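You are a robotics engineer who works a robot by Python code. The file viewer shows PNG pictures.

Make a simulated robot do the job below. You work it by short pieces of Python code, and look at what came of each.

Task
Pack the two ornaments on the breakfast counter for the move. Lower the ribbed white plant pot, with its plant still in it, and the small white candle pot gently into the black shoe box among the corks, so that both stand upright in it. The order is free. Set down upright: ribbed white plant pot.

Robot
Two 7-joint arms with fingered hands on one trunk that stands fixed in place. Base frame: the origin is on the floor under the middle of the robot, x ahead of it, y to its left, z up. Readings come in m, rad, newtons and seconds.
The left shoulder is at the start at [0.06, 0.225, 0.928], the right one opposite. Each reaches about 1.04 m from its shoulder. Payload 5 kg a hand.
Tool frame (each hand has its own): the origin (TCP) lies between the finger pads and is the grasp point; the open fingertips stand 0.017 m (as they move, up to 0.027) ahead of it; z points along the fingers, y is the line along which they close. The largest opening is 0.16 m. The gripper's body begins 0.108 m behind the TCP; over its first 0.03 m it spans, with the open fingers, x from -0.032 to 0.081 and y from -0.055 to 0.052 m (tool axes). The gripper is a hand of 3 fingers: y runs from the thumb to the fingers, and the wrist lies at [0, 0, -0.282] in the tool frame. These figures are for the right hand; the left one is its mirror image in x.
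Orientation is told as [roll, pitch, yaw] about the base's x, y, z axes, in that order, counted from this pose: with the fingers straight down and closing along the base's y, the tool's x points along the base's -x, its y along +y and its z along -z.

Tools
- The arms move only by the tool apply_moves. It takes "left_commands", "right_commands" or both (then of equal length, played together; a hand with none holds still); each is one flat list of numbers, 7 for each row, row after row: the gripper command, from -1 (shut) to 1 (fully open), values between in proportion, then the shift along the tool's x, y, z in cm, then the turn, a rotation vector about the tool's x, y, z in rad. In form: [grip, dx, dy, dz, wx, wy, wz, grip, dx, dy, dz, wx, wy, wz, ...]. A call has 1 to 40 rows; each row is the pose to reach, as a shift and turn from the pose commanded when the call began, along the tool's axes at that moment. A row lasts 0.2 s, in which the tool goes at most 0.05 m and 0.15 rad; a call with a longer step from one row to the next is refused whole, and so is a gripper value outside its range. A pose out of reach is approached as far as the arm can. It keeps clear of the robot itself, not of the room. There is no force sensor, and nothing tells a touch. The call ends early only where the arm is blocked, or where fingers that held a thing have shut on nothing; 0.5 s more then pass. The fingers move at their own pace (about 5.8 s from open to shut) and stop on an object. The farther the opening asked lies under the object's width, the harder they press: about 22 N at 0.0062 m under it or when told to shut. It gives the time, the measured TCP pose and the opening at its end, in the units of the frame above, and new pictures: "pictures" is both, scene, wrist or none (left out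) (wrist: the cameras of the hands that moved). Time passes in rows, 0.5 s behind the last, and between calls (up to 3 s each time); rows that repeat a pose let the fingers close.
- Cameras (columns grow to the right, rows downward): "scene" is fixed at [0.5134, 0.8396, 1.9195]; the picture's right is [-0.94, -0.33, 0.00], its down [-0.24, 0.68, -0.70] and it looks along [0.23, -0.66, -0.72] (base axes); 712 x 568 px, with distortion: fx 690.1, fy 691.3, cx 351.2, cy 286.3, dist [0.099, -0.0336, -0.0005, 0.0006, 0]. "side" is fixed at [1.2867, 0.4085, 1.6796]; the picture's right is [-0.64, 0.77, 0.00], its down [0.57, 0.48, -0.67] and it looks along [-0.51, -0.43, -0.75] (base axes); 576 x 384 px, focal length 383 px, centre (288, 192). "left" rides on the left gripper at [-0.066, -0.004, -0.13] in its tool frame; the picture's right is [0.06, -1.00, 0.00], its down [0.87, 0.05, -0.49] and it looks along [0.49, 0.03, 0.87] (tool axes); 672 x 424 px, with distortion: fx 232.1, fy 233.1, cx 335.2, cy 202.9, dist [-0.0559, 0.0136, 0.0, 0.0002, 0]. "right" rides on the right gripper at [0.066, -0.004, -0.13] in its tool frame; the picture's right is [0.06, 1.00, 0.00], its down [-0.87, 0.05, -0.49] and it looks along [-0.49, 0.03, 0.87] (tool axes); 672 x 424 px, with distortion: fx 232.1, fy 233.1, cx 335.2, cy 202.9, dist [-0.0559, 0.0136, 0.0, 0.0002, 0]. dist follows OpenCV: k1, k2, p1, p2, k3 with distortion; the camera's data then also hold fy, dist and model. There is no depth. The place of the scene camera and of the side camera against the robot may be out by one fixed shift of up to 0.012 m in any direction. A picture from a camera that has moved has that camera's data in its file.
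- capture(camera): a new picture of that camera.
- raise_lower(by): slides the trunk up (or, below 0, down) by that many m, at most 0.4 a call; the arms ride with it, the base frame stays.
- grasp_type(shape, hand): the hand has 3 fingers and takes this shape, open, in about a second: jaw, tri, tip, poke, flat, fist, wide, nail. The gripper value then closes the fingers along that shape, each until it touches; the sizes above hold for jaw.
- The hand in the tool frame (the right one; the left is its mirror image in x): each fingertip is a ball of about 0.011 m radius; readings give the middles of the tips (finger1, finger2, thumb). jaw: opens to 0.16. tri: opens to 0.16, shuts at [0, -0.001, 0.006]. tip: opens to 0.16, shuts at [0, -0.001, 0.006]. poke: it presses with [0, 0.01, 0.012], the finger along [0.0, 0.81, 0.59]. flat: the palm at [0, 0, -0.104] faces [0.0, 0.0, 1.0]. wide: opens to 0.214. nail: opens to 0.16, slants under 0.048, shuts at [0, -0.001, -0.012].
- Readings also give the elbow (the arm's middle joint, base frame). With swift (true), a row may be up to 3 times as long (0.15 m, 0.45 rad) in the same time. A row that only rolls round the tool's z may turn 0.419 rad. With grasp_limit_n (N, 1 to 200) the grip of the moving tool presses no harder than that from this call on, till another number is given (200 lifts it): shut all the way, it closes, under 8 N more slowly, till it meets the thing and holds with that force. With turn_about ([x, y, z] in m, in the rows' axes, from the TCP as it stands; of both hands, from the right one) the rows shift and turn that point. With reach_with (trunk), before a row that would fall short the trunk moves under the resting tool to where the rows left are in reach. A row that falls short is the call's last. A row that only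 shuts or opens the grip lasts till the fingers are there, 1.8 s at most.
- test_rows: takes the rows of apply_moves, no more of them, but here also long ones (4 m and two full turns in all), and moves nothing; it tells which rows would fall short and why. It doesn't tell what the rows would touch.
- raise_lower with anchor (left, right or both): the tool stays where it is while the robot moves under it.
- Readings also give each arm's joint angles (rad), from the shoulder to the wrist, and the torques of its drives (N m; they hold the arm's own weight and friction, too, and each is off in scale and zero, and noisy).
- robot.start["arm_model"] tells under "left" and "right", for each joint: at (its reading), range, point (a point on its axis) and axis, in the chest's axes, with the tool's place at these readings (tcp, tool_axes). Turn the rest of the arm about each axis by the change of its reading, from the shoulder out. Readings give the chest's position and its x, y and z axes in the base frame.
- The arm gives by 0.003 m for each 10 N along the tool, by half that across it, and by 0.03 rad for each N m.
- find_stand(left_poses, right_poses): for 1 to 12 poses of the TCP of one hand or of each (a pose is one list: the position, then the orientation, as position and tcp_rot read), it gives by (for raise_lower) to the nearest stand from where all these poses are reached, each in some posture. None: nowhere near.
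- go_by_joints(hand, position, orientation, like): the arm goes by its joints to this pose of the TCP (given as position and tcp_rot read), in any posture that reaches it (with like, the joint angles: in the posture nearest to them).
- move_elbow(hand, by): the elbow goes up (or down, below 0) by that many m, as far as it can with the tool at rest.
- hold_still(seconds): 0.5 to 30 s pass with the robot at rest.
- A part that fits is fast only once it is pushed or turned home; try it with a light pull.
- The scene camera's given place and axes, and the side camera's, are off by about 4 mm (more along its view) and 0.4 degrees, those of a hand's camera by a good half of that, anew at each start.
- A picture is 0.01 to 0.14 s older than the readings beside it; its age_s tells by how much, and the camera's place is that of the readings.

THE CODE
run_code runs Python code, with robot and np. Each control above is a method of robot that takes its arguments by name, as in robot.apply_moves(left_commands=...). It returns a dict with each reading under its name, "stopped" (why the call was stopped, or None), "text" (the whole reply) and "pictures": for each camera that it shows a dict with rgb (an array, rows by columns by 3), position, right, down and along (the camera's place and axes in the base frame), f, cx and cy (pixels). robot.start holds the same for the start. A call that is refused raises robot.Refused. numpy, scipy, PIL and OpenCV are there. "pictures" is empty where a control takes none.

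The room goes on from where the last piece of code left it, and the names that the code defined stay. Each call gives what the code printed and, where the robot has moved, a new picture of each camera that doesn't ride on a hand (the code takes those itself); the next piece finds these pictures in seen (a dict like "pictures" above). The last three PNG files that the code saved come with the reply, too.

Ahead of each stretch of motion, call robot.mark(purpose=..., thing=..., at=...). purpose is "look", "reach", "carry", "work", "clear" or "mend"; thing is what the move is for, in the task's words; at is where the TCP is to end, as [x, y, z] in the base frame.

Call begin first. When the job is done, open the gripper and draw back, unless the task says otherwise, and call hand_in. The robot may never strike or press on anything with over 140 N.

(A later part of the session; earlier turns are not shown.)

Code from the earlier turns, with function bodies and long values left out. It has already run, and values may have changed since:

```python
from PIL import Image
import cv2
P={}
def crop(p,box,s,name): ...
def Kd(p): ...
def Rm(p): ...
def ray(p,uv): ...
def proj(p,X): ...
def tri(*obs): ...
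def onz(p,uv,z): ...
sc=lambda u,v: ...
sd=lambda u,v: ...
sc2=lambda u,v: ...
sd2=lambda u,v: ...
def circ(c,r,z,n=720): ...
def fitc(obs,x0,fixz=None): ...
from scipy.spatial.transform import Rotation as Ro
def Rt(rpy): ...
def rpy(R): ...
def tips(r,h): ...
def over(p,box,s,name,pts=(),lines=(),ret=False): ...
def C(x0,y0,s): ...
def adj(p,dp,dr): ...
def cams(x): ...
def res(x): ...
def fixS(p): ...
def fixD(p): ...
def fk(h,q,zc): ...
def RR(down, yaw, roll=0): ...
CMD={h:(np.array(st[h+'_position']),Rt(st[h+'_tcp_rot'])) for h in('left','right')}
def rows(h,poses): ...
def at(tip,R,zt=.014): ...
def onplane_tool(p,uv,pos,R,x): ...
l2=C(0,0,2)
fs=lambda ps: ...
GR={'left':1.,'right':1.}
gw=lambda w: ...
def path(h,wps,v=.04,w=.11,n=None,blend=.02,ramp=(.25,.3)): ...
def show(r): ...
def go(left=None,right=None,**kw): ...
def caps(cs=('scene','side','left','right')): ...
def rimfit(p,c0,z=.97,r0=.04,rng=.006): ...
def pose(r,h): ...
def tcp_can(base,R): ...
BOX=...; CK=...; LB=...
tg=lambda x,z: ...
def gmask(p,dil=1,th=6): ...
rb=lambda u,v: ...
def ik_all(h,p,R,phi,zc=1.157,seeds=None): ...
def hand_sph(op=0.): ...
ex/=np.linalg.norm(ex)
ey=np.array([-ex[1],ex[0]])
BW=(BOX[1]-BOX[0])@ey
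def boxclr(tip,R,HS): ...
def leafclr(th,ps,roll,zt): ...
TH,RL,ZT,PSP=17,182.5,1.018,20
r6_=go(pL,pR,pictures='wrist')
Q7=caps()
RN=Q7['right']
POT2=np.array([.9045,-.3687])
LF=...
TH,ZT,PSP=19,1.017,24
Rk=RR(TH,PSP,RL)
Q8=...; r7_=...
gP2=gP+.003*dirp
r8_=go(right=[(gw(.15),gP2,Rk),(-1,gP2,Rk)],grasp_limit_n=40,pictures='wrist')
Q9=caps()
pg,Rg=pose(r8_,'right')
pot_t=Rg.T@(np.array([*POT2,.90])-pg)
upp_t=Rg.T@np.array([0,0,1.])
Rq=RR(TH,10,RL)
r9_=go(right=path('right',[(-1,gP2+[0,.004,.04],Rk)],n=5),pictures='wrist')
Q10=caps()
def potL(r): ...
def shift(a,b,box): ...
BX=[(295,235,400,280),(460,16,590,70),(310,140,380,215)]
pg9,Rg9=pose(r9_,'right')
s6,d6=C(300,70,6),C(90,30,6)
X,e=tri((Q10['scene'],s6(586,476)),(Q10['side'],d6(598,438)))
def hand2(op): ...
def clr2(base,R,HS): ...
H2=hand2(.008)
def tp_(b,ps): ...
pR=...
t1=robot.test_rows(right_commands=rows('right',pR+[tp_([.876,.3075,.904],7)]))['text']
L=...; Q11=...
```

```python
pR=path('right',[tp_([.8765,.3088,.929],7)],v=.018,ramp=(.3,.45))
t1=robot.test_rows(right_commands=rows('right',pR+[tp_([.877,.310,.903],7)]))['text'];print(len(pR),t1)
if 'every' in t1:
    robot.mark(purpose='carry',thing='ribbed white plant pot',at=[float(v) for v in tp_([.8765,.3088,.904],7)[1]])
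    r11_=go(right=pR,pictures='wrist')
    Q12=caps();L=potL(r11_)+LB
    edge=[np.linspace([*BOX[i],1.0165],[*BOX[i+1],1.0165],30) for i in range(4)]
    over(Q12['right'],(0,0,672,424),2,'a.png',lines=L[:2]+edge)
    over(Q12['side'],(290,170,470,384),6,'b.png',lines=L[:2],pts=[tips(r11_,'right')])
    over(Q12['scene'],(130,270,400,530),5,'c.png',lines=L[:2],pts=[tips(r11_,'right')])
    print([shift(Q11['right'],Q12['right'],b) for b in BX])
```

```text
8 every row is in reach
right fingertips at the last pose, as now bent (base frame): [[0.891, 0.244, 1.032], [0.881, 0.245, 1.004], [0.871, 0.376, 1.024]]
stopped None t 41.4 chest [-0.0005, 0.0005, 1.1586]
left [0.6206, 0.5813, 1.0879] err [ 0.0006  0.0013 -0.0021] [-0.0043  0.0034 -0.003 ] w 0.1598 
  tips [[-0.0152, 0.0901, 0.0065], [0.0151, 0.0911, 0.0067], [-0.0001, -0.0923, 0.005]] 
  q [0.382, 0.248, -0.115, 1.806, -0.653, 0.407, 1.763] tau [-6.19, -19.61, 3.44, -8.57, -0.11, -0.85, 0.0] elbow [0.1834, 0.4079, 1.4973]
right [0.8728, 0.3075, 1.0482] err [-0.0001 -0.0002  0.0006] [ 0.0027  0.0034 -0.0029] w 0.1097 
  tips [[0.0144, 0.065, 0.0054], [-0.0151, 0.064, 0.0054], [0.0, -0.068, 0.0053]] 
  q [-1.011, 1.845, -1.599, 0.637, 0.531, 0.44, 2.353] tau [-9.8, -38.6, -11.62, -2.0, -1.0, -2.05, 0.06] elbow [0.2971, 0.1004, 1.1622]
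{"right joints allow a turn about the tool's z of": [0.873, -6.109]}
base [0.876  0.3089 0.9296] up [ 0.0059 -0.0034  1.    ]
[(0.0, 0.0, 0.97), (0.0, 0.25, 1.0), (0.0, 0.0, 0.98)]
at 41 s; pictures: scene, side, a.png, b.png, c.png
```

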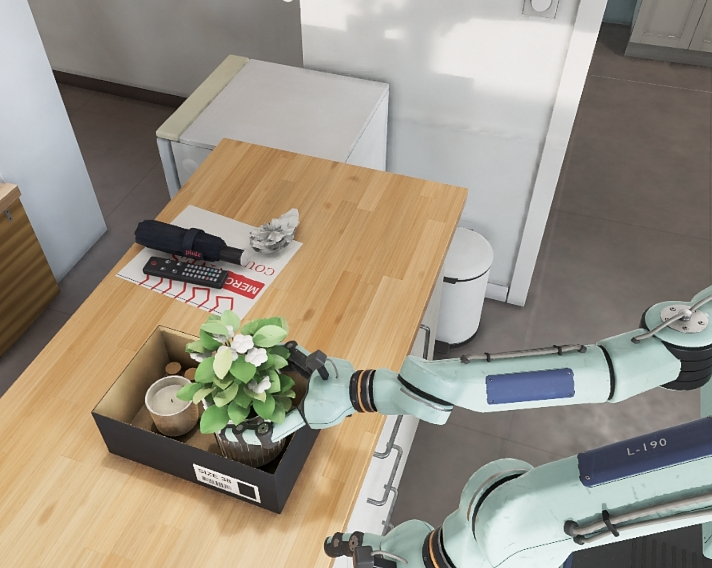

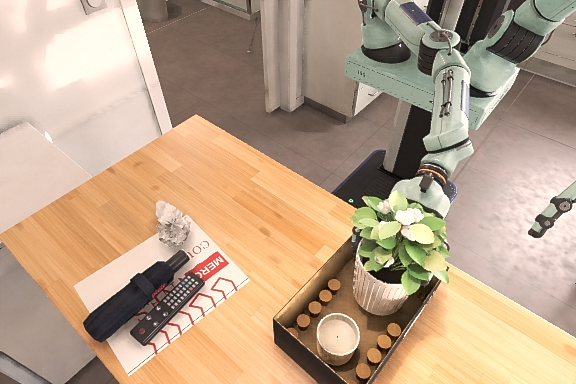

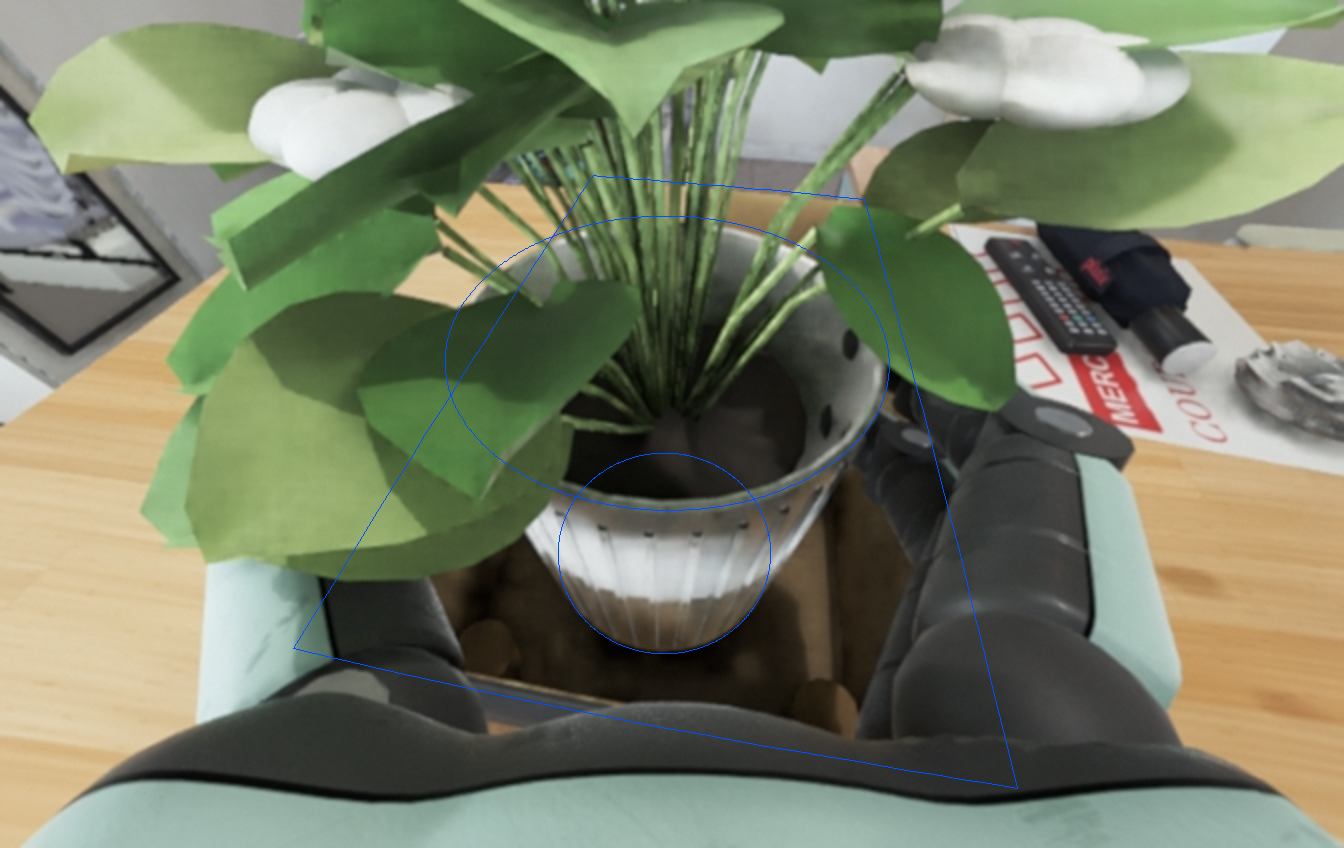

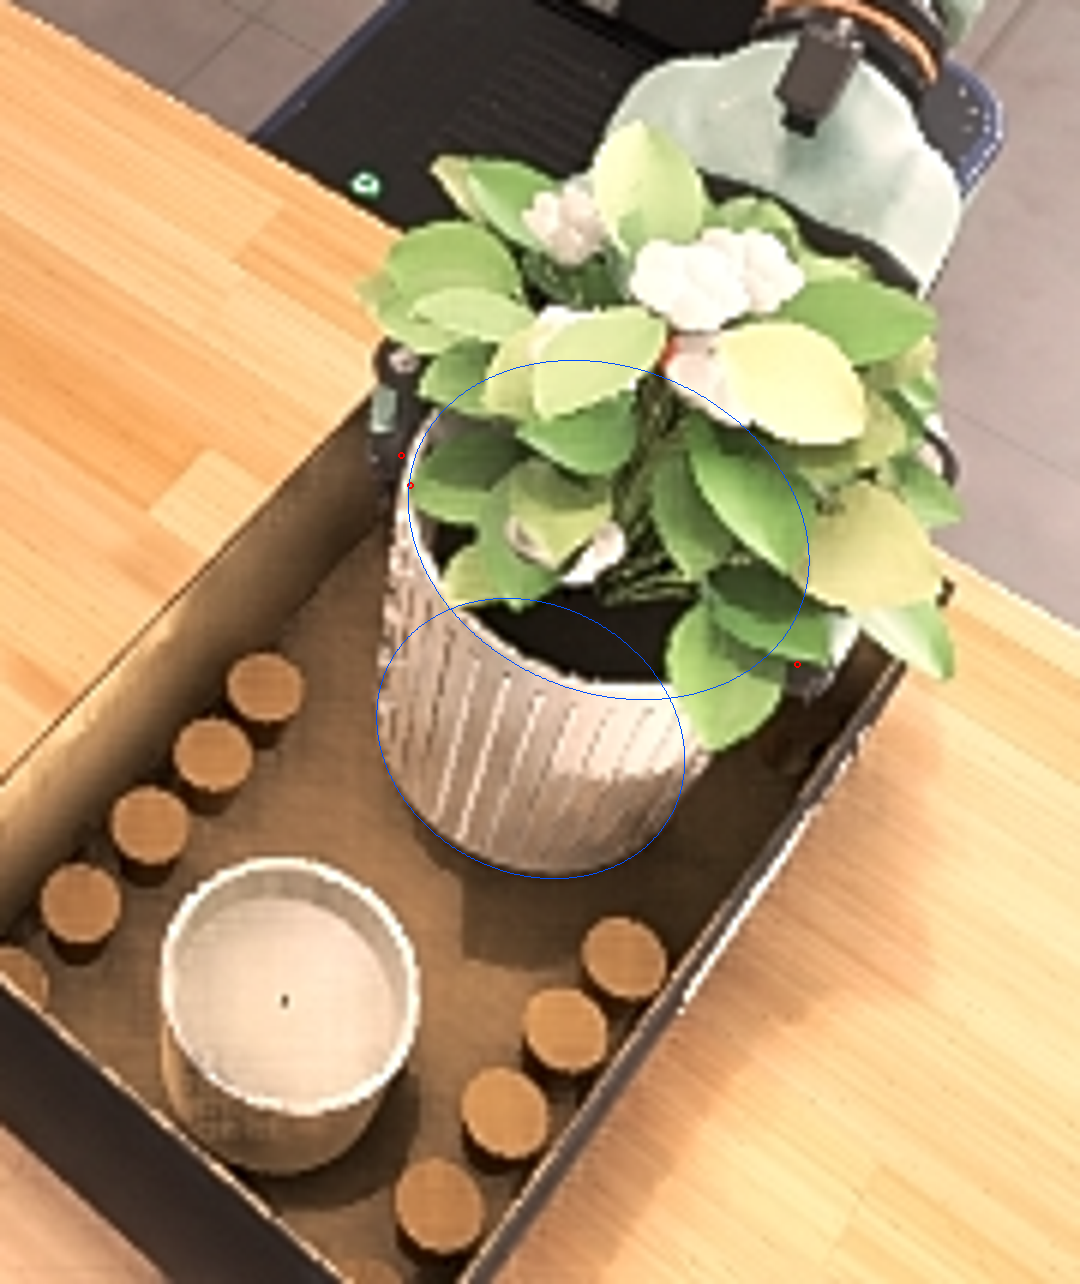

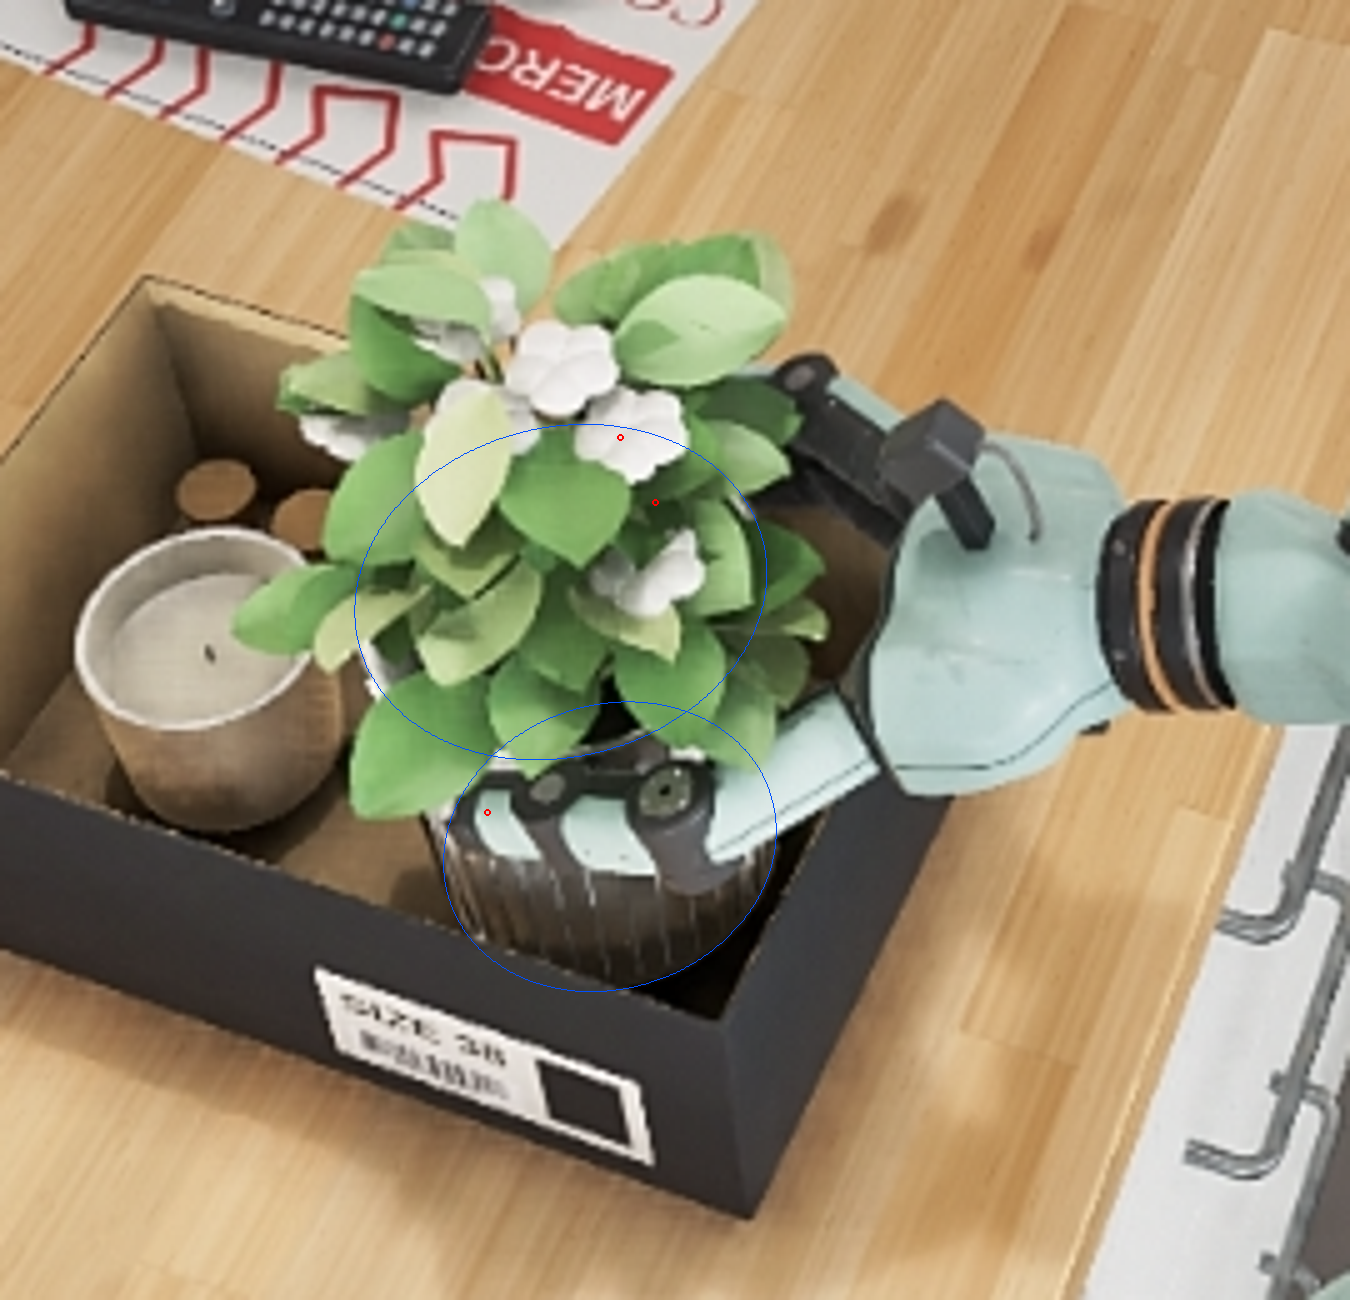

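```python
s7,d7=C(130,270,5),C(290,170,6)
p_,R_=pose(r11_,'right')
def inbox(X): return np.array([(X[:2]-BOX[0])@ex,(X[:2]-BOX[0])@ey,BW-(X[:2]-BOX[0])@ey,X[2]])
X,e=tri((Q12['scene'],s7(664,792)),(Q12['side'],d7(932,458)));print('thumb PIP',inbox(X),R_.T@(X-p_),e)
for nm,cam,uv,x in [('thumb PIP','scene',s7(664,792),.016),('thumb DIP','scene',s7(545,789),.014),('f PIP','scene',s7(800,377),.029),('f DIP','side',d7(400,360),.028),('f DIP outer','side',d7(374,365),.027)]:
    t=onplane_tool(Q12[cam],uv,p_,R_,x);print(nm,t,inbox(p_+R_@t))
for q in [(470,680),(600,706)]: print('near wall by hand cam',inbox(onz(Q12['right'],l2(*q),1.0165)))
for q in [(838,520),(857,720),(495,553),(460,635)]: print('side walls by hand cam (hover)',inbox(onz(Q11['right'],l2(*q),1.0165)))
for xp,yp in((.8765,.3088),(.8785,.3088),(.8785,.3078)):
    print(xp,yp,clr2(np.array([xp,yp,.904]),RR(TH,7,RL),hand2(0)),clr2(np.array([xp,yp,.904]),RR(TH,7,RL),hand2(.007)))
```

```text
thumb PIP [0.0219 0.1648 0.0218 1.0932] [ 0.0211 -0.0777 -0.0659] [0.0003, 0.0003]
thumb PIP [ 0.016  -0.074  -0.0621] [0.0243 0.1617 0.0249 1.087 ]
thumb DIP [ 0.014  -0.0708 -0.0216] [0.0619 0.1643 0.0223 1.0716]
f PIP [ 0.029   0.0724 -0.0619] [0.0485 0.0168 0.1698 1.0927]
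f DIP [ 0.028   0.0776 -0.0193] [0.0886 0.0177 0.1689 1.0775]
f DIP outer [ 0.027   0.0844 -0.0143] [0.0939 0.0116 0.1749 1.0746]
near wall by hand cam [0.0021 0.1357 0.0508 1.0165]
near wall by hand cam [0.0022 0.101  0.0856 1.0165]
side walls by hand cam (hover) [0.1248 0.004  0.1826 1.0165]
side walls by hand cam (hover) [0.0259 0.0022 0.1844 1.0165]
side walls by hand cam (hover) [ 0.0741  0.19   -0.0034  1.0165]
side walls by hand cam (hover) [ 0.0314  0.1905 -0.0039  1.0165]
0.8765 0.3088 [0.0049 0.0034 0.006  0.0134] [0.0049 0.0033 0.0015 0.0134]
0.8785 0.3088 [0.0054 0.0035 0.0059 0.0122] [0.0054 0.0033 0.0015 0.0122]
0.8785 0.3078 [0.0054 0.0025 0.0068 0.013 ] [0.0054 0.0023 0.0023 0.013 ]
at 41 s; pictures: none, as the robot has not moved
```

```python
pR=[tp_([x,.3088,z],7) for x,z in((.8775,.926),(.8785,.9205),(.879,.915),(.879,.911),(.879,.908),(.879,.9058),(.879,.9038))]
robot.mark(purpose='carry',thing='ribbed white plant pot',at=[float(v) for v in pR[-1][1]])
r12_=go(right=pR,pictures='wrist')
Q13=caps();L=potL(r12_)
over(Q13['right'],(0,0,672,424),2,'a.png',lines=L[:2]+edge)
over(Q13['side'],(260,170,470,384),5,'b.png',lines=L[:2]+LB,pts=[tips(r12_,'right')])
over(Q13['scene'],(80,290,400,530),4,'c.png',lines=L[:2]+edge,pts=[tips(r12_,'right')])
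print([shift(Q12['right'],Q13['right'],b) for b in BX])
```

```text
stopped None t 43.1 chest [-0.0005, 0.0005, 1.1586]
left [0.6206, 0.5813, 1.088] err [ 0.0006  0.0013 -0.002 ] [-0.0043  0.0034 -0.003 ] w 0.1598 
  tips [[-0.0152, 0.0901, 0.0065], [0.0151, 0.0911, 0.0067], [-0.0001, -0.0923, 0.005]] 
  q [0.382, 0.248, -0.115, 1.806, -0.653, 0.407, 1.763] tau [-5.42, -19.62, 3.65, -8.47, -0.09, -0.89, 0.0] elbow [0.1834, 0.4079, 1.4973]
right [0.8753, 0.3066, 1.0235] err [-0.0001 -0.0011  0.0011] [ 0.0027  0.0034 -0.0029] w 0.1094 
  tips [[0.0144, 0.065, 0.0054], [-0.0151, 0.064, 0.0054], [0.0, -0.068, 0.0053]] 
  q [-0.981, 1.887, -1.637, 0.597, 0.524, 0.442, 2.414] tau [-9.85, -38.27, -10.36, -0.64, -0.98, -1.73, 0.01] elbow [0.3017, 0.0956, 1.1451]
{"right joints allow a turn about the tool's z of": [0.698, -6.109]}
base [0.8785 0.308  0.9049] up [ 0.0059 -0.0034  1.    ]
[(-0.5, -0.25, 0.95), (0.0, 0.0, 1.0), (0.0, 0.0, 0.99)]
at 43 s; pictures: scene, side, a.png, b.png, c.png
```

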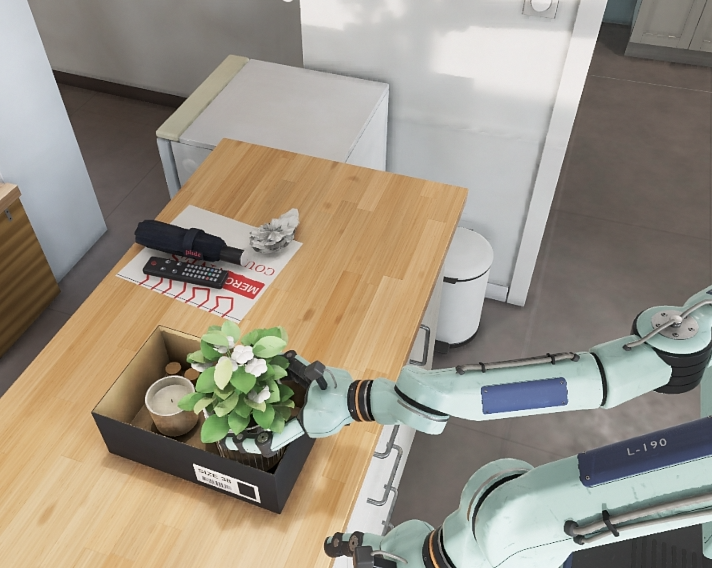

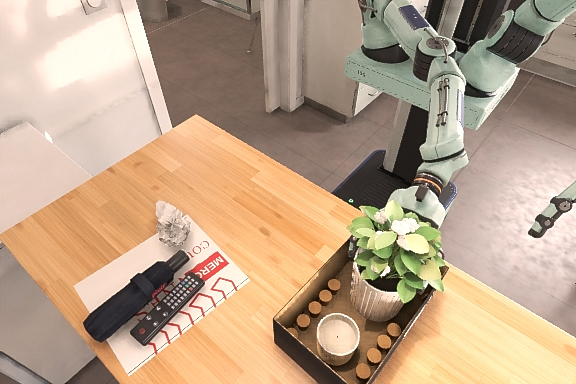

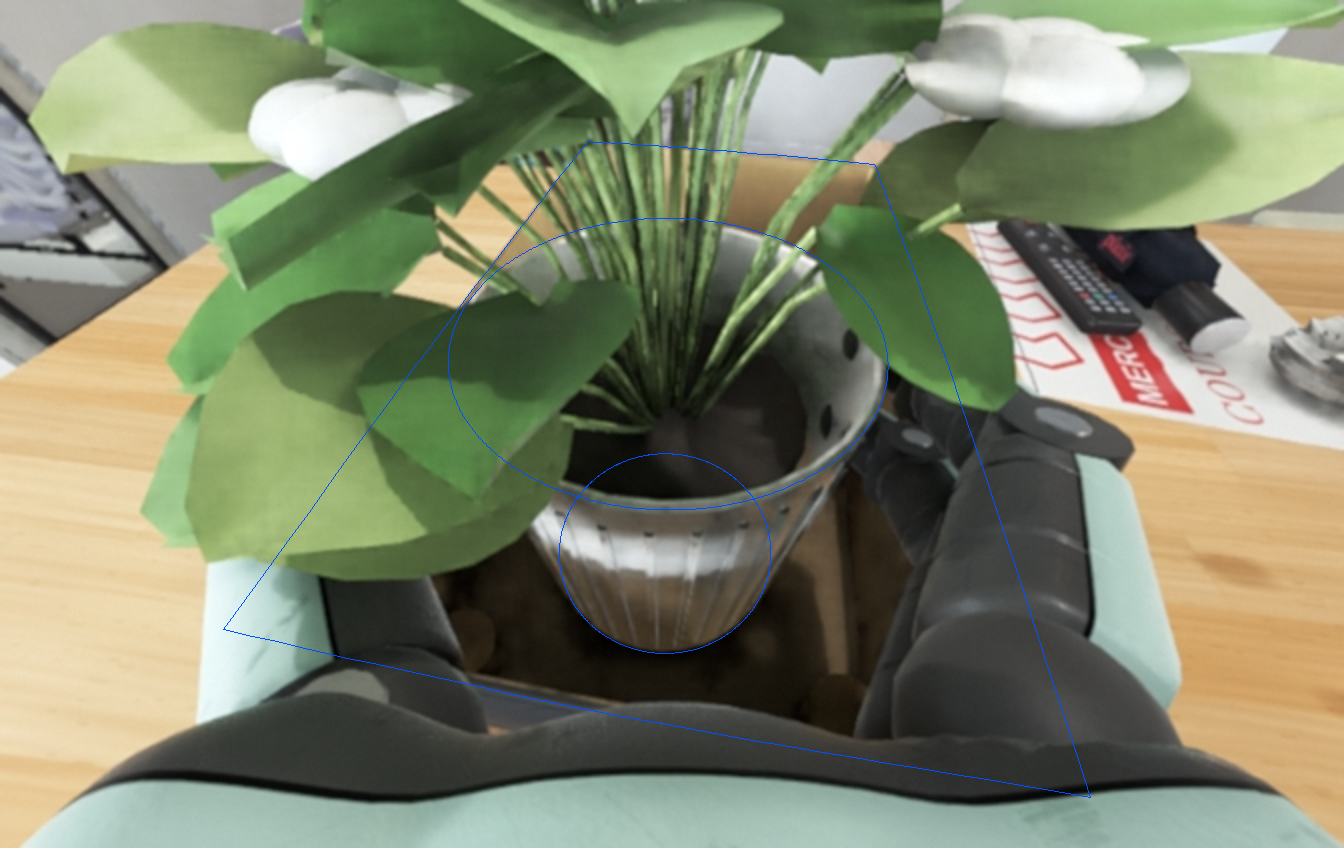

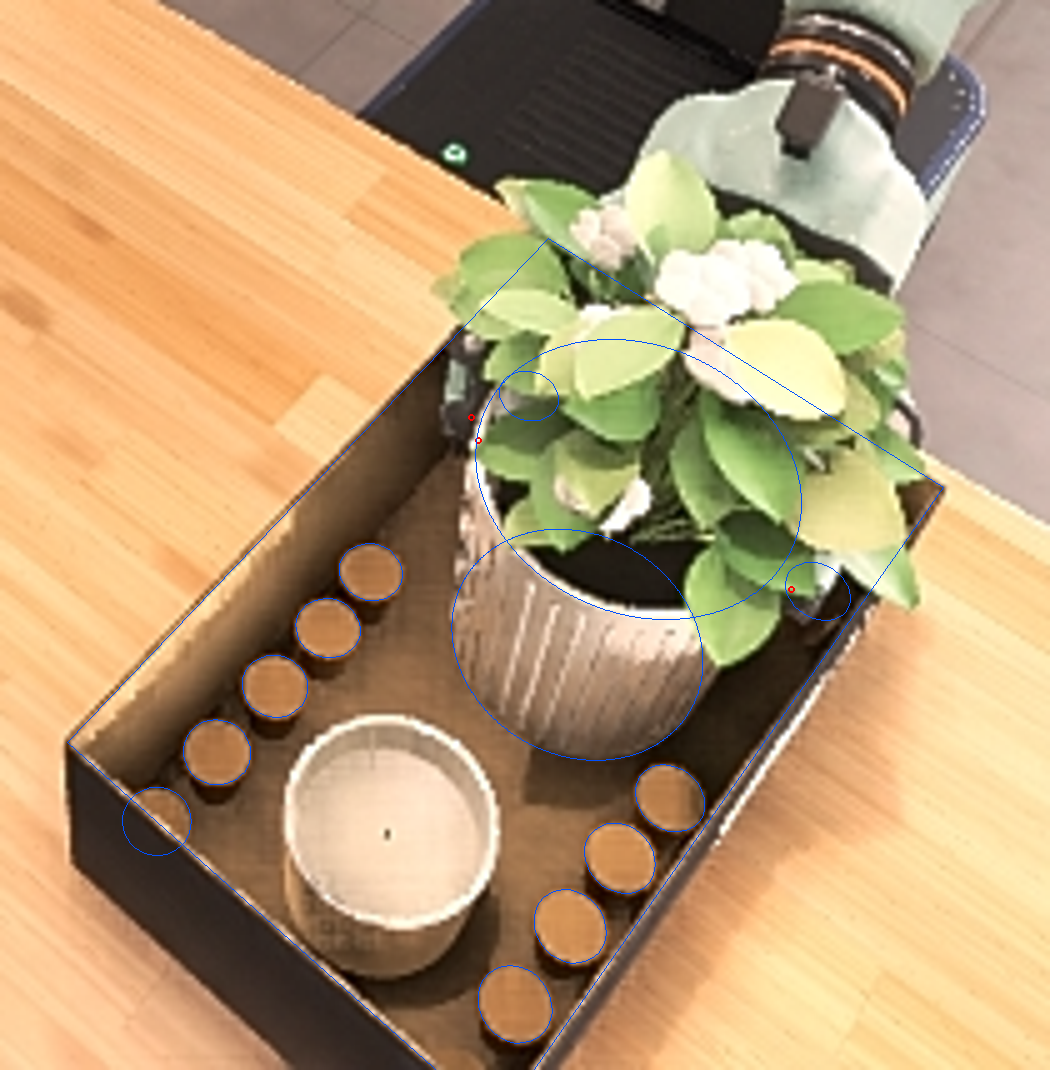

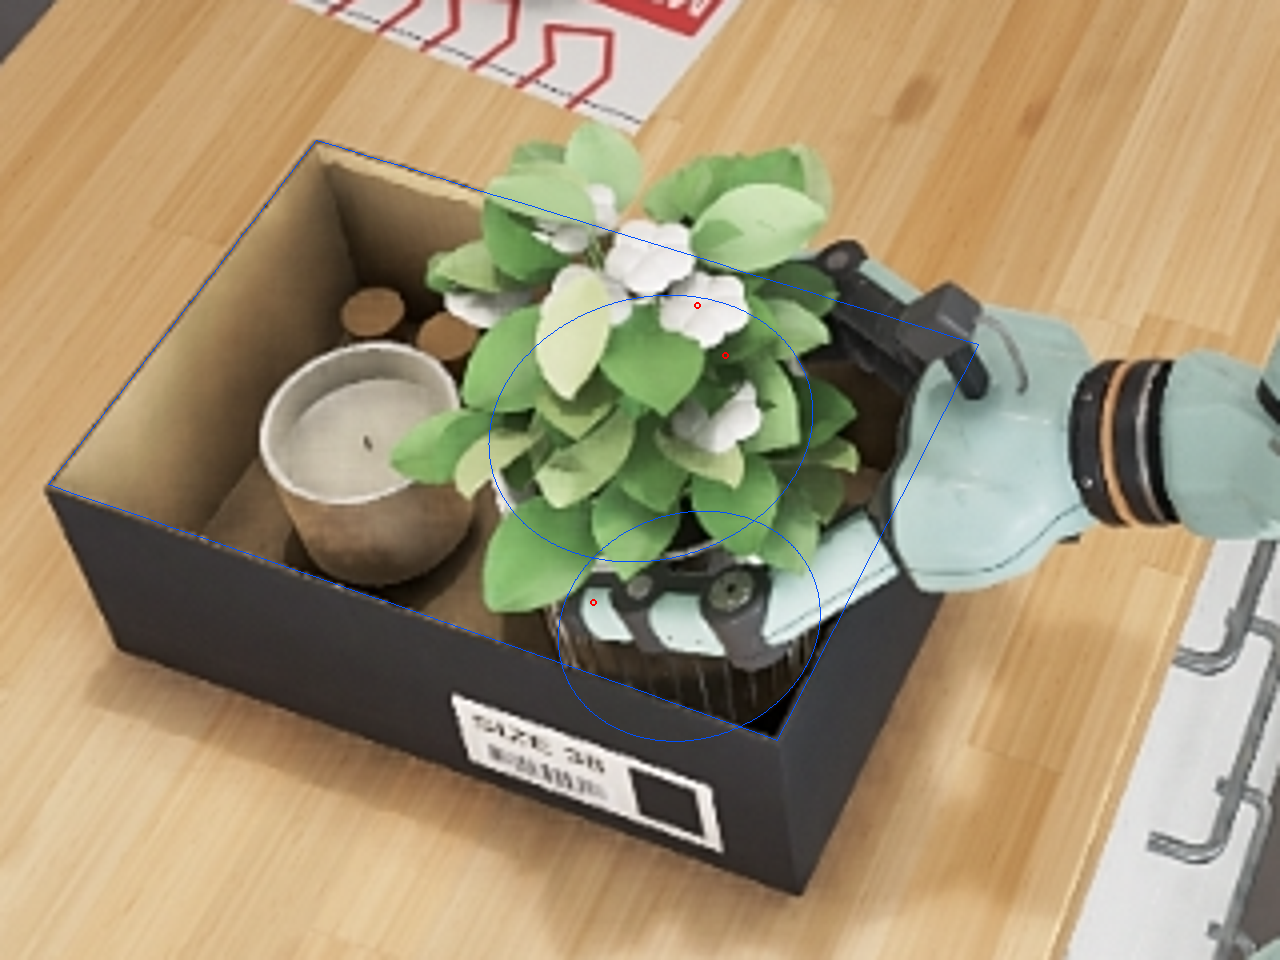

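```python
PB=np.array([.8785,.3082,.9045])
Rz=Ro.from_euler('z',7-24,degrees=True).as_matrix()
LF2=(LF-[0,0,.9])@Rz.T+PB
H3=hand2(.008)
d7_=np.array([np.cos(np.radians(7)),np.sin(np.radians(7)),0])
p00=tp_([.879,.3088,.9038],7)[1]+[0,-.0006,.0005]
def clr3(p,R):
    X=p+H3[:,:3]@R.T;Y=np.c_[(X[:,:2]-BOX[0])@ex-.002,(X[:,:2]-BOX[0])@ey,X[:,2]];o=[]
    for lo,hi in[((0,0,.9),(.003,BW,1.0165)),((0,0,.9),(.307,.003,1.0165)),((0,BW-.003,.9),(.307,BW,1.0165))]:
        o.append((np.linalg.norm(np.maximum(np.maximum(lo-Y,Y-hi),0),axis=1)-H3[:,3]).min())
    o.append((np.linalg.norm(X[:,None]-LF2[None],axis=2)-H3[:,3:4]).min())
    o.append((np.hypot(np.linalg.norm(X[:,:2]-PB[:2],axis=1)-.0605,np.maximum(X[:,2]-1.0445,0))-H3[:,3]).min())
    return np.array(o)
import itertools
for s_ in(0,.01,.02,.035,.05,.065,.08,.095,.11,.13):
    best=None
    for dz,dy,rl in itertools.product(np.arange(-.004,.0161,.002),(-.002,0,.002,.005,.008),(182.5,180,177.5)):
        p=p00-s_*d7_+[0,dy,s_*np.tan(np.radians(19))+dz];c=clr3(p,RR(TH,7,rl))
        sc_=-np.log(np.exp(-c/.002).sum())
        if best is None or sc_>best[0]: best=(sc_,round(dz,3),dy,rl,c)
    print(s_,best[1:],'| straight',clr3(p00-s_*d7_+[0,0,s_*np.tan(np.radians(19))],RR(TH,7,RL)))
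```

```text
0 (np.float64(0.004), 0, 182.5, array([0.0091, 0.0028, 0.004 , 0.0041, 0.0011])) | straight [0.0054 0.0025 0.0013 0.0079 0.0011]
0.01 (np.float64(0.01), 0, 177.5, array([0.0193, 0.0035, 0.0076, 0.0034, 0.0031])) | straight [0.0056 0.0013 0.0047 0.0074 0.0023]
0.02 (np.float64(0.008), 0, 177.5, array([0.0176, 0.004 , 0.0097, 0.0033, 0.0047])) | straight [0.0048 0.0002 0.0082 0.005  0.0037]
0.035 (np.float64(0.006), 0.002, 177.5, array([0.0162, 0.0069, 0.0123, 0.006 , 0.0081])) | straight [ 0.0049 -0.001   0.0136  0.0048  0.0079]
0.05 (np.float64(0.004), 0.002, 177.5, array([0.0159, 0.0091, 0.0162, 0.0087, 0.0153])) | straight [ 0.0068 -0.0009  0.0191  0.0055  0.015 ]
0.065 (np.float64(0.002), 0, 177.5, array([0.0141, 0.0105, 0.0214, 0.0105, 0.0257])) | straight [0.0063 0.0033 0.0246 0.0064 0.0246]
0.08 (np.float64(0.002), 0.002, 177.5, array([0.0162, 0.0148, 0.0257, 0.0119, 0.0355])) | straight [0.0079 0.0074 0.0302 0.007  0.0357]
0.095 (np.float64(0.0), 0.008, 177.5, array([0.0153, 0.0194, 0.029 , 0.0158, 0.0431])) | straight [0.0092 0.0109 0.0372 0.0081 0.0477]
0.11 (np.float64(0.002), 0.008, 177.5, array([0.0236, 0.026 , 0.0423, 0.0212, 0.0574])) | straight [0.0167 0.0173 0.0476 0.0168 0.0605]
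0.13 (np.float64(0.016), -0.002, 177.5, array([0.0503, 0.0503, 0.0735, 0.0371, 0.0827])) | straight [0.0336 0.0337 0.0645 0.0347 0.0786]
at 43 s; pictures: none, as the robot has not moved
```

```python
low=tp_([.879,.3088,.9026],7)
r13_=go(right=[low])
g1=gw(.127)
def wp(s_,dz,dy,rl,g): return (g,p00-s_*d7_+[0,dy,s_*np.tan(np.radians(19))+dz],RR(TH,7,rl))
if r13_['right_joint torques'][5]>-1.6:
    GR['right']=g1
    end=(1,p00-.24*d7_+[0,-.03,.08],RR(TH,10,178))
    pR=[(g1,low[1],low[2])]+path('right',[wp(.01,.003,.001,180.5,g1),wp(.022,.005,.0015,178.5,g1),wp(.04,.0045,.002,177.5,g1),wp(.07,.002,.002,177.5,g1),wp(.12,.002,.002,177.5,.8),end],v=.024,blend=.006,ramp=(.55,.25))
    print(len(pR),robot.test_rows(right_commands=rows('right',pR))['text'])
    robot.mark(purpose='clear',thing='ribbed white plant pot',at=[float(v) for v in end[1]])
    r14_=go(right=pR,pictures='wrist')
    Q14=caps();L=[circ(PB,.061,1.0445),circ(PB,.054,.9045),circ([1.022,.3015],.0396,.9745),circ([1.022,.3015],.034,.9045)]
    over(Q14['right'],(0,0,672,424),2,'a.png',lines=L[:1])
    over(Q14['side'],(260,170,470,384),5,'b.png',lines=L+LB)
    over(Q14['scene'],(80,290,400,530),4,'c.png',lines=L+edge)
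```

```text
stopped None t 43.6 chest [-0.0007, 0.0005, 1.1586]
left [0.6204, 0.5812, 1.0881] err [ 0.0004  0.0012 -0.0019] [-0.0034  0.0016 -0.003 ] w 0.1598 
  tips [[-0.0152, 0.0901, 0.0065], [0.0151, 0.0911, 0.0067], [-0.0001, -0.0923, 0.005]] 
  q [0.382, 0.248, -0.115, 1.806, -0.653, 0.407, 1.763] tau [-6.19, -19.43, 3.65, -8.81, -0.18, -0.81, 0.03] elbow [0.1834, 0.4079, 1.4973]
right [0.8745, 0.3066, 1.0233] err [-0.0009 -0.0011  0.0021] [ 0.0017  0.0024 -0.0017] w 0.1094 
  tips [[0.0144, 0.065, 0.0054], [-0.0151, 0.064, 0.0054], [0.0, -0.068, 0.0053]] 
  q [-0.984, 1.888, -1.637, 0.602, 0.525, 0.438, 2.414] tau [-9.04, -36.43, -10.19, -1.0, -0.78, -1.36, 0.17] elbow [0.3054, 0.0964, 1.1446]
{"right joints allow a turn about the tool's z of": [0.698, -6.109]}
17 right hand would fall short: row 11, 12, 13, 14, 15, 16, 17 (row 11: the arm would meet the other arm; short by 0.017 m and 0.0 rad; another posture of the arm reaches the last pose; with reach_with the robot looks for a place from which the rows are in reach)
right fingertips at the last pose, as now bent (base frame): [[0.659, 0.186, 1.118], [0.65, 0.184, 1.09], [0.629, 0.315, 1.1]]
stopped None t 48.2 chest [-0.0006, 0.0004, 1.1584]
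left [0.6206, 0.5811, 1.088] err [ 0.0006  0.0011 -0.002 ] [-0.0034  0.0016 -0.003 ] w 0.1598 
  tips [[-0.0152, 0.0901, 0.0065], [0.0151, 0.0911, 0.0067], [-0.0001, -0.0923, 0.005]] 
  q [0.382, 0.248, -0.115, 1.806, -0.653, 0.408, 1.763] tau [-6.19, -19.58, 3.19, -8.67, -0.22, -0.75, 0.05] elbow [0.1834, 0.4079, 1.4973]
right [0.7474, 0.2892, 1.0713] err [ 0.1102  0.0414 -0.0316] [-0.0042  0.0004 -0.0501] w 0.145 
  tips [[0.0157, 0.0839, 0.0065], [-0.0149, 0.0844, 0.0058], [0.0, -0.0845, 0.0049]] 
  q [-1.429, 1.648, -1.243, 1.34, 0.213, 0.089, 2.503] tau [-5.69, -28.0, -13.1, -4.26, -0.24, -0.74, -0.05] elbow [0.1541, 0.1573, 1.249]
{'right hand out of reach, approached as far as the arm can': 'row 11 (row 11: the arm would meet the other arm; short by 0.017 m and 0.0 rad)', "right joints allow a turn about the tool's z of": [0.0, -6.283]}
at 48 s; pictures: scene, side, a.png, b.png, c.png
```

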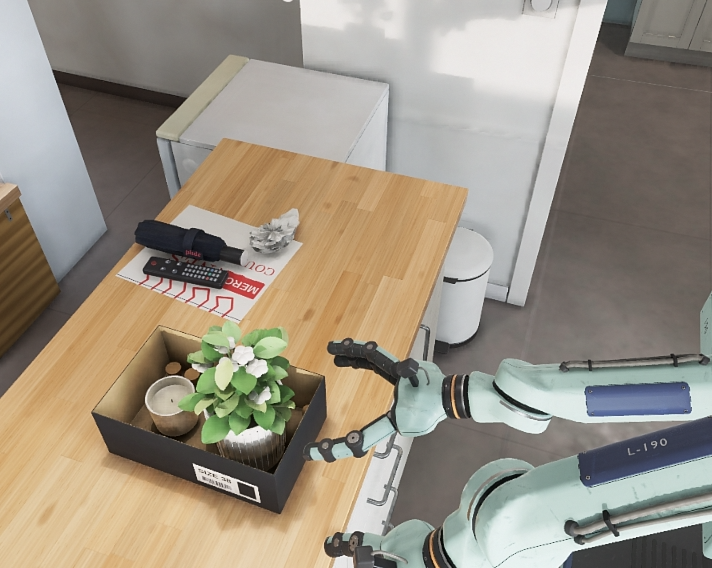

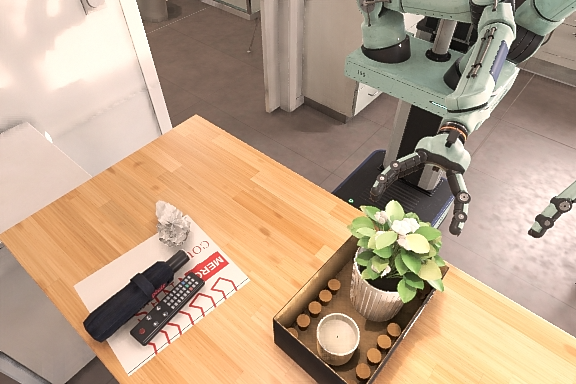

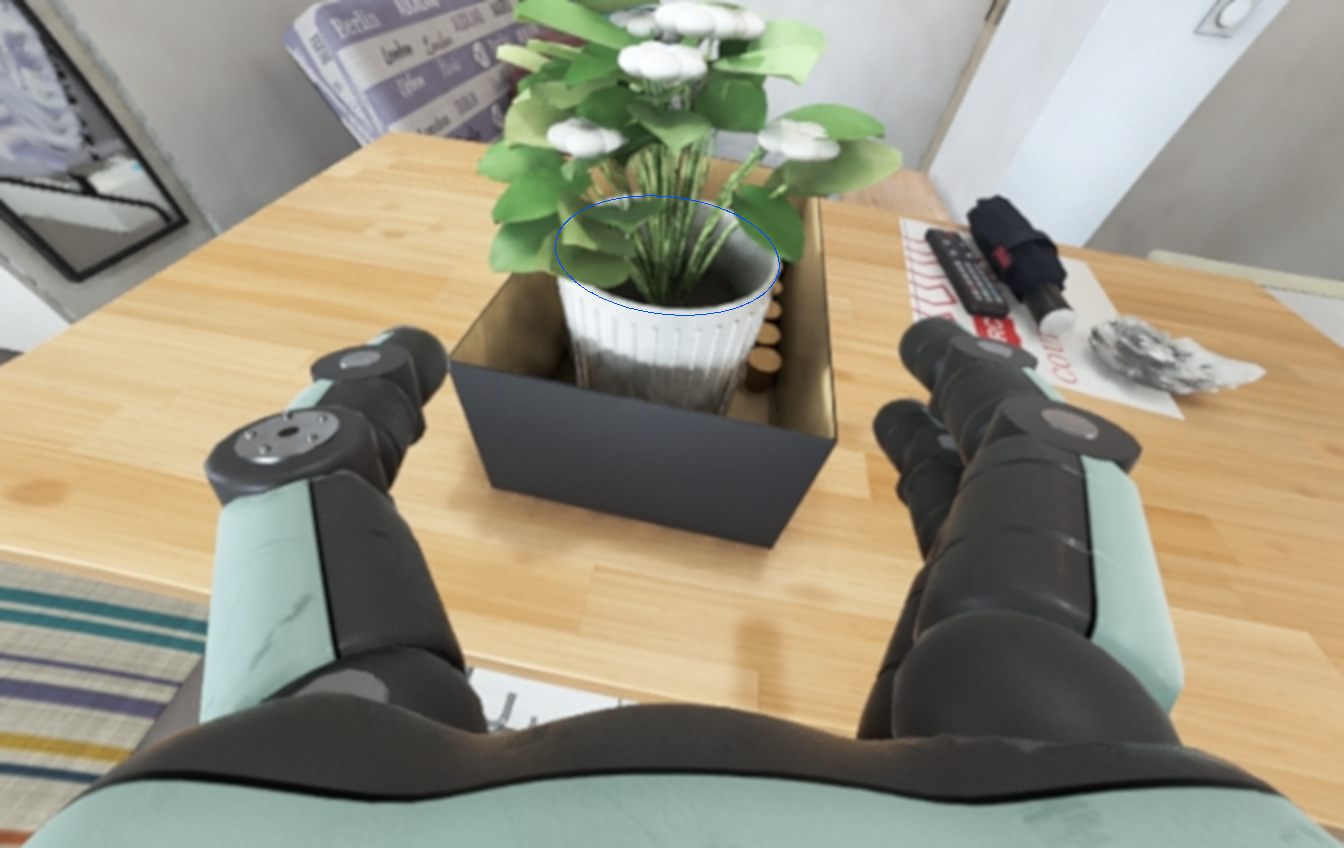

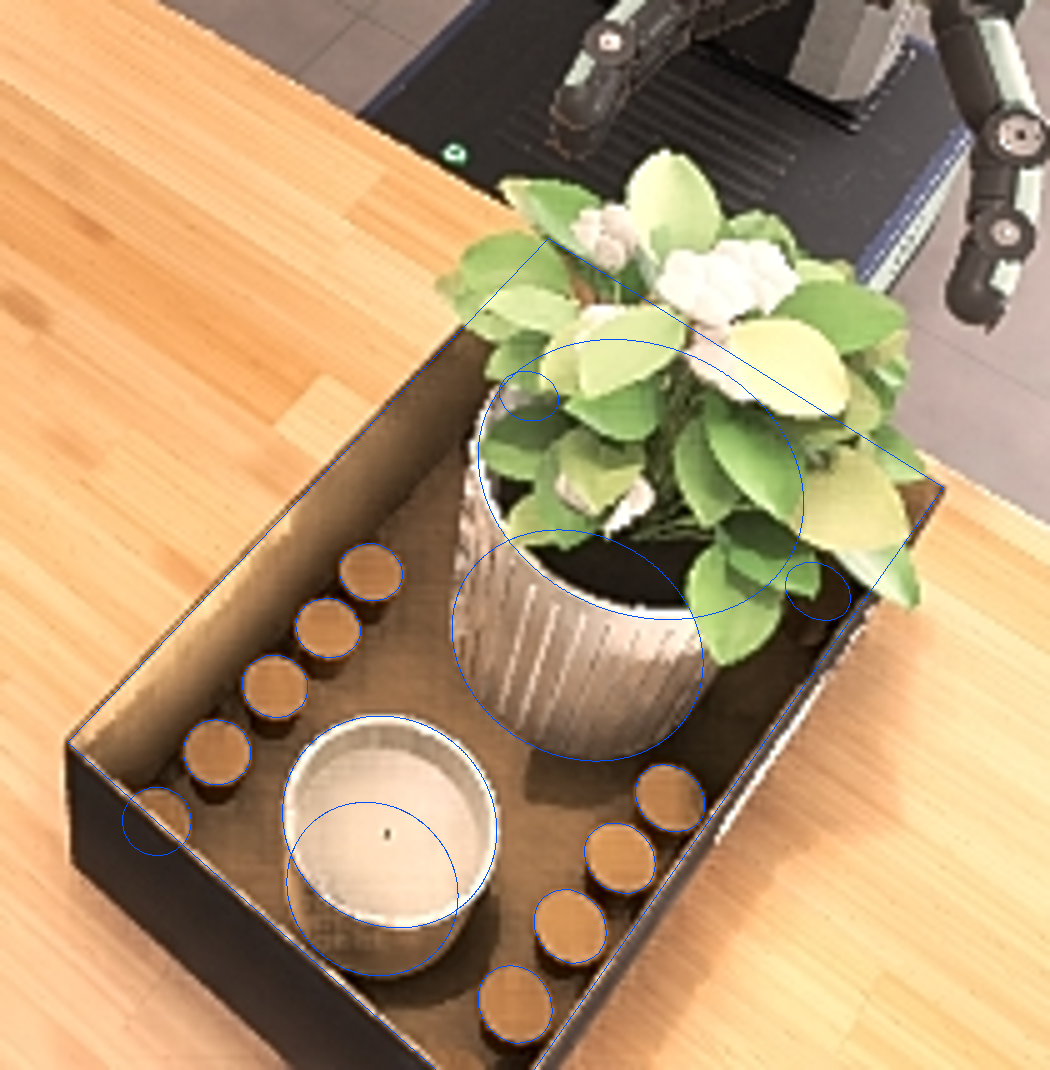

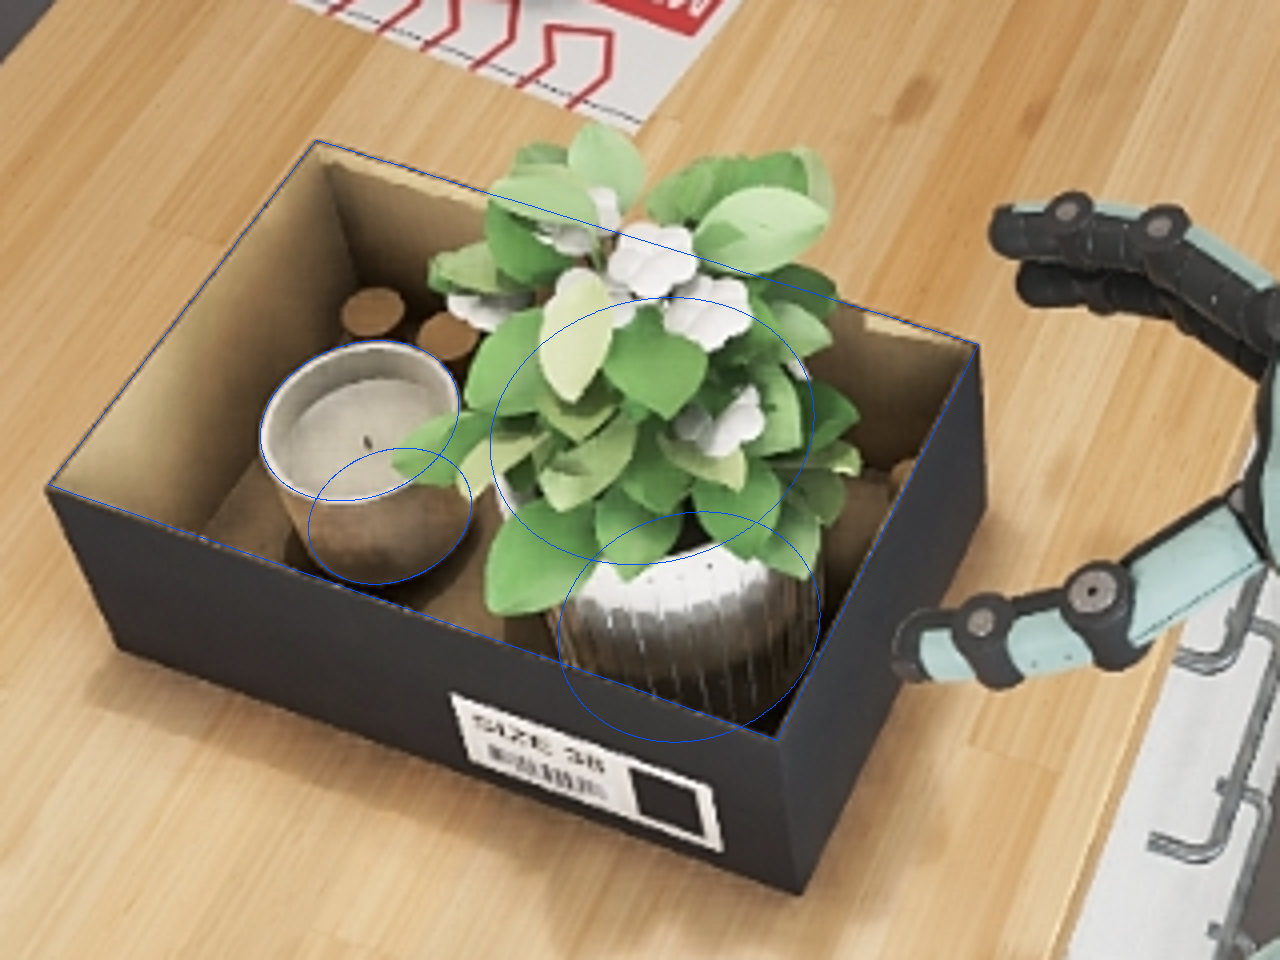

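```python
CMD['right']=pose(r14_,'right');GR['right']=.85
z=robot.test_rows(right_commands=[1,0,0,0,0,0,0]);print(z['text'],tips(r14_,'right'))
end=(1,np.array([.655,.215,1.095]),RR(TH,18,178))
pR=path('right',[end],v=.03)
t1=robot.test_rows(right_commands=rows('right',pR))['text'];print(len(pR),t1)
if 'every' in t1:
    robot.mark(purpose='clear',thing='ribbed white plant pot',at=[float(v) for v in end[1]])
    r15_=go(right=pR,pictures='wrist')
    Q15=caps()
    over(Q15['right'],(150,0,560,300),3,'a.png',lines=L[:1])
    Image.fromarray(np.hstack([P['scene']['rgb'][170:530,80:400],Q15['scene']['rgb'][170:530,80:400]])).resize((1280,720),Image.BICUBIC).save('b.png')
    print(shift(Q14['side'],Q15['side'],(360,225,430,315)),shift(Q7['side'],Q15['side'],(316,312,360,362)),shift(P['scene'],Q15['scene'],(185,462,270,510)))
```

```text
every row is in reach
right fingertips at the last pose, as now bent (base frame): [[0.768, 0.209, 1.086], [0.759, 0.206, 1.057], [0.739, 0.375, 1.065]] [[0.7699 0.2081 1.0871]
 [0.7595 0.2051 1.0585]
 [0.7406 0.3734 1.0666]]
6 right hand would fall short: row 1, 2, 3, 4, 5, 6 (row 1: the arm would meet the other arm; short by 0.012 m and 0.017 rad; another posture of the arm reaches the last pose; with reach_with the robot looks for a place from which the rows are in reach)
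right fingertips at the last pose, as now bent (base frame): [[0.691, 0.14, 1.109], [0.682, 0.136, 1.081], [0.631, 0.297, 1.089]]
at 48 s; pictures: scene, side
```

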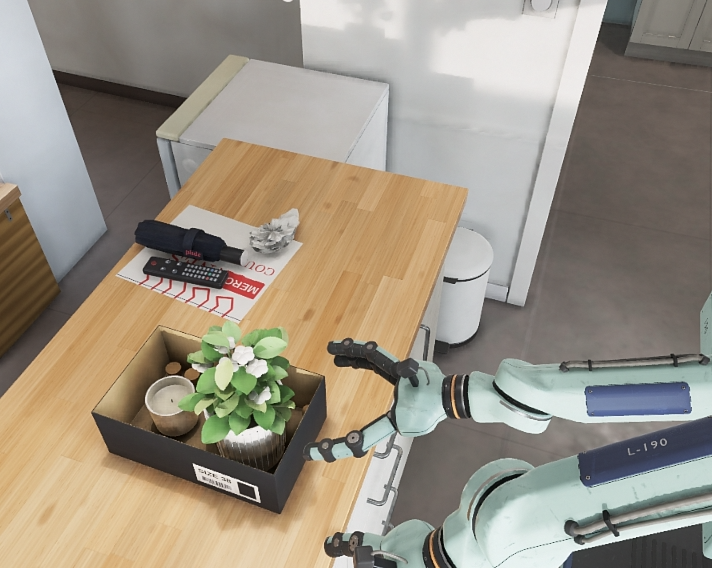

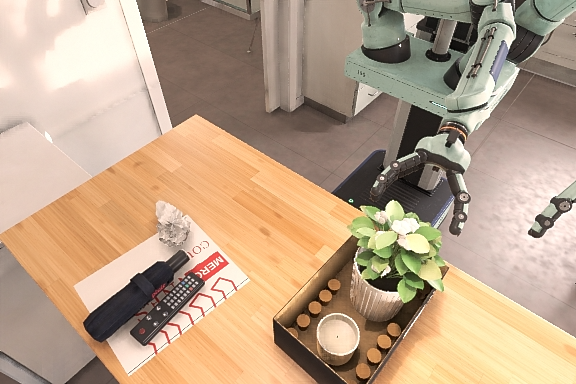

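```python
for tgt,th,yw in [([.70,.25,1.20],10,10),([.69,.20,1.22],10,15),([.70,.15,1.15],19,20),([.68,.25,1.25],19,10),([.72,.28,1.25],0,7),([.70,.29,1.2],19,25),([.69,.27,1.15],35,10),([.66,.26,1.12],45,10),([.64,.24,1.10],55,10),([.66,.2,1.1],45,7)]:
    pR=path('right',[(1,np.array(tgt),RR(th,yw,178))],v=.035)
    print(tgt,th,yw,len(pR),robot.test_rows(right_commands=rows('right',pR))['text'].split('\n')[0][:150])
```

```text
[0.7, 0.25, 1.2] 10 10 6 right hand would fall short: row 2, 3, 4, 5, 6 (row 2: the arm would meet the other arm; short by 0.029 m and 0.035 rad; another posture of the arm re
[0.69, 0.2, 1.22] 10 15 7 right hand would fall short: row 2, 3, 4, 5, 6, 7 (row 2: the arm would meet the other arm; short by 0.028 m and 0.035 rad; another posture of the arm
[0.7, 0.15, 1.15] 19 20 6 every row is in reach
[0.68, 0.25, 1.25] 19 10 7 every row is in reach
[0.72, 0.28, 1.25] 0 7 7 right hand would fall short: row 2, 3, 4, 5, 6, 7 (row 2: the arm would meet the other arm; short by 0.031 m and 0.052 rad; another posture of the arm
[0.7, 0.29, 1.2] 19 25 5 every row is in reach
[0.69, 0.27, 1.15] 35 10 4 every row is in reach
[0.66, 0.26, 1.12] 45 10 6 every row is in reach
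[0.64, 0.24, 1.1] 55 10 8 every row is in reach
[0.66, 0.2, 1.1] 45 7 6 every row is in reach
at 48 s; pictures: scene, side
```

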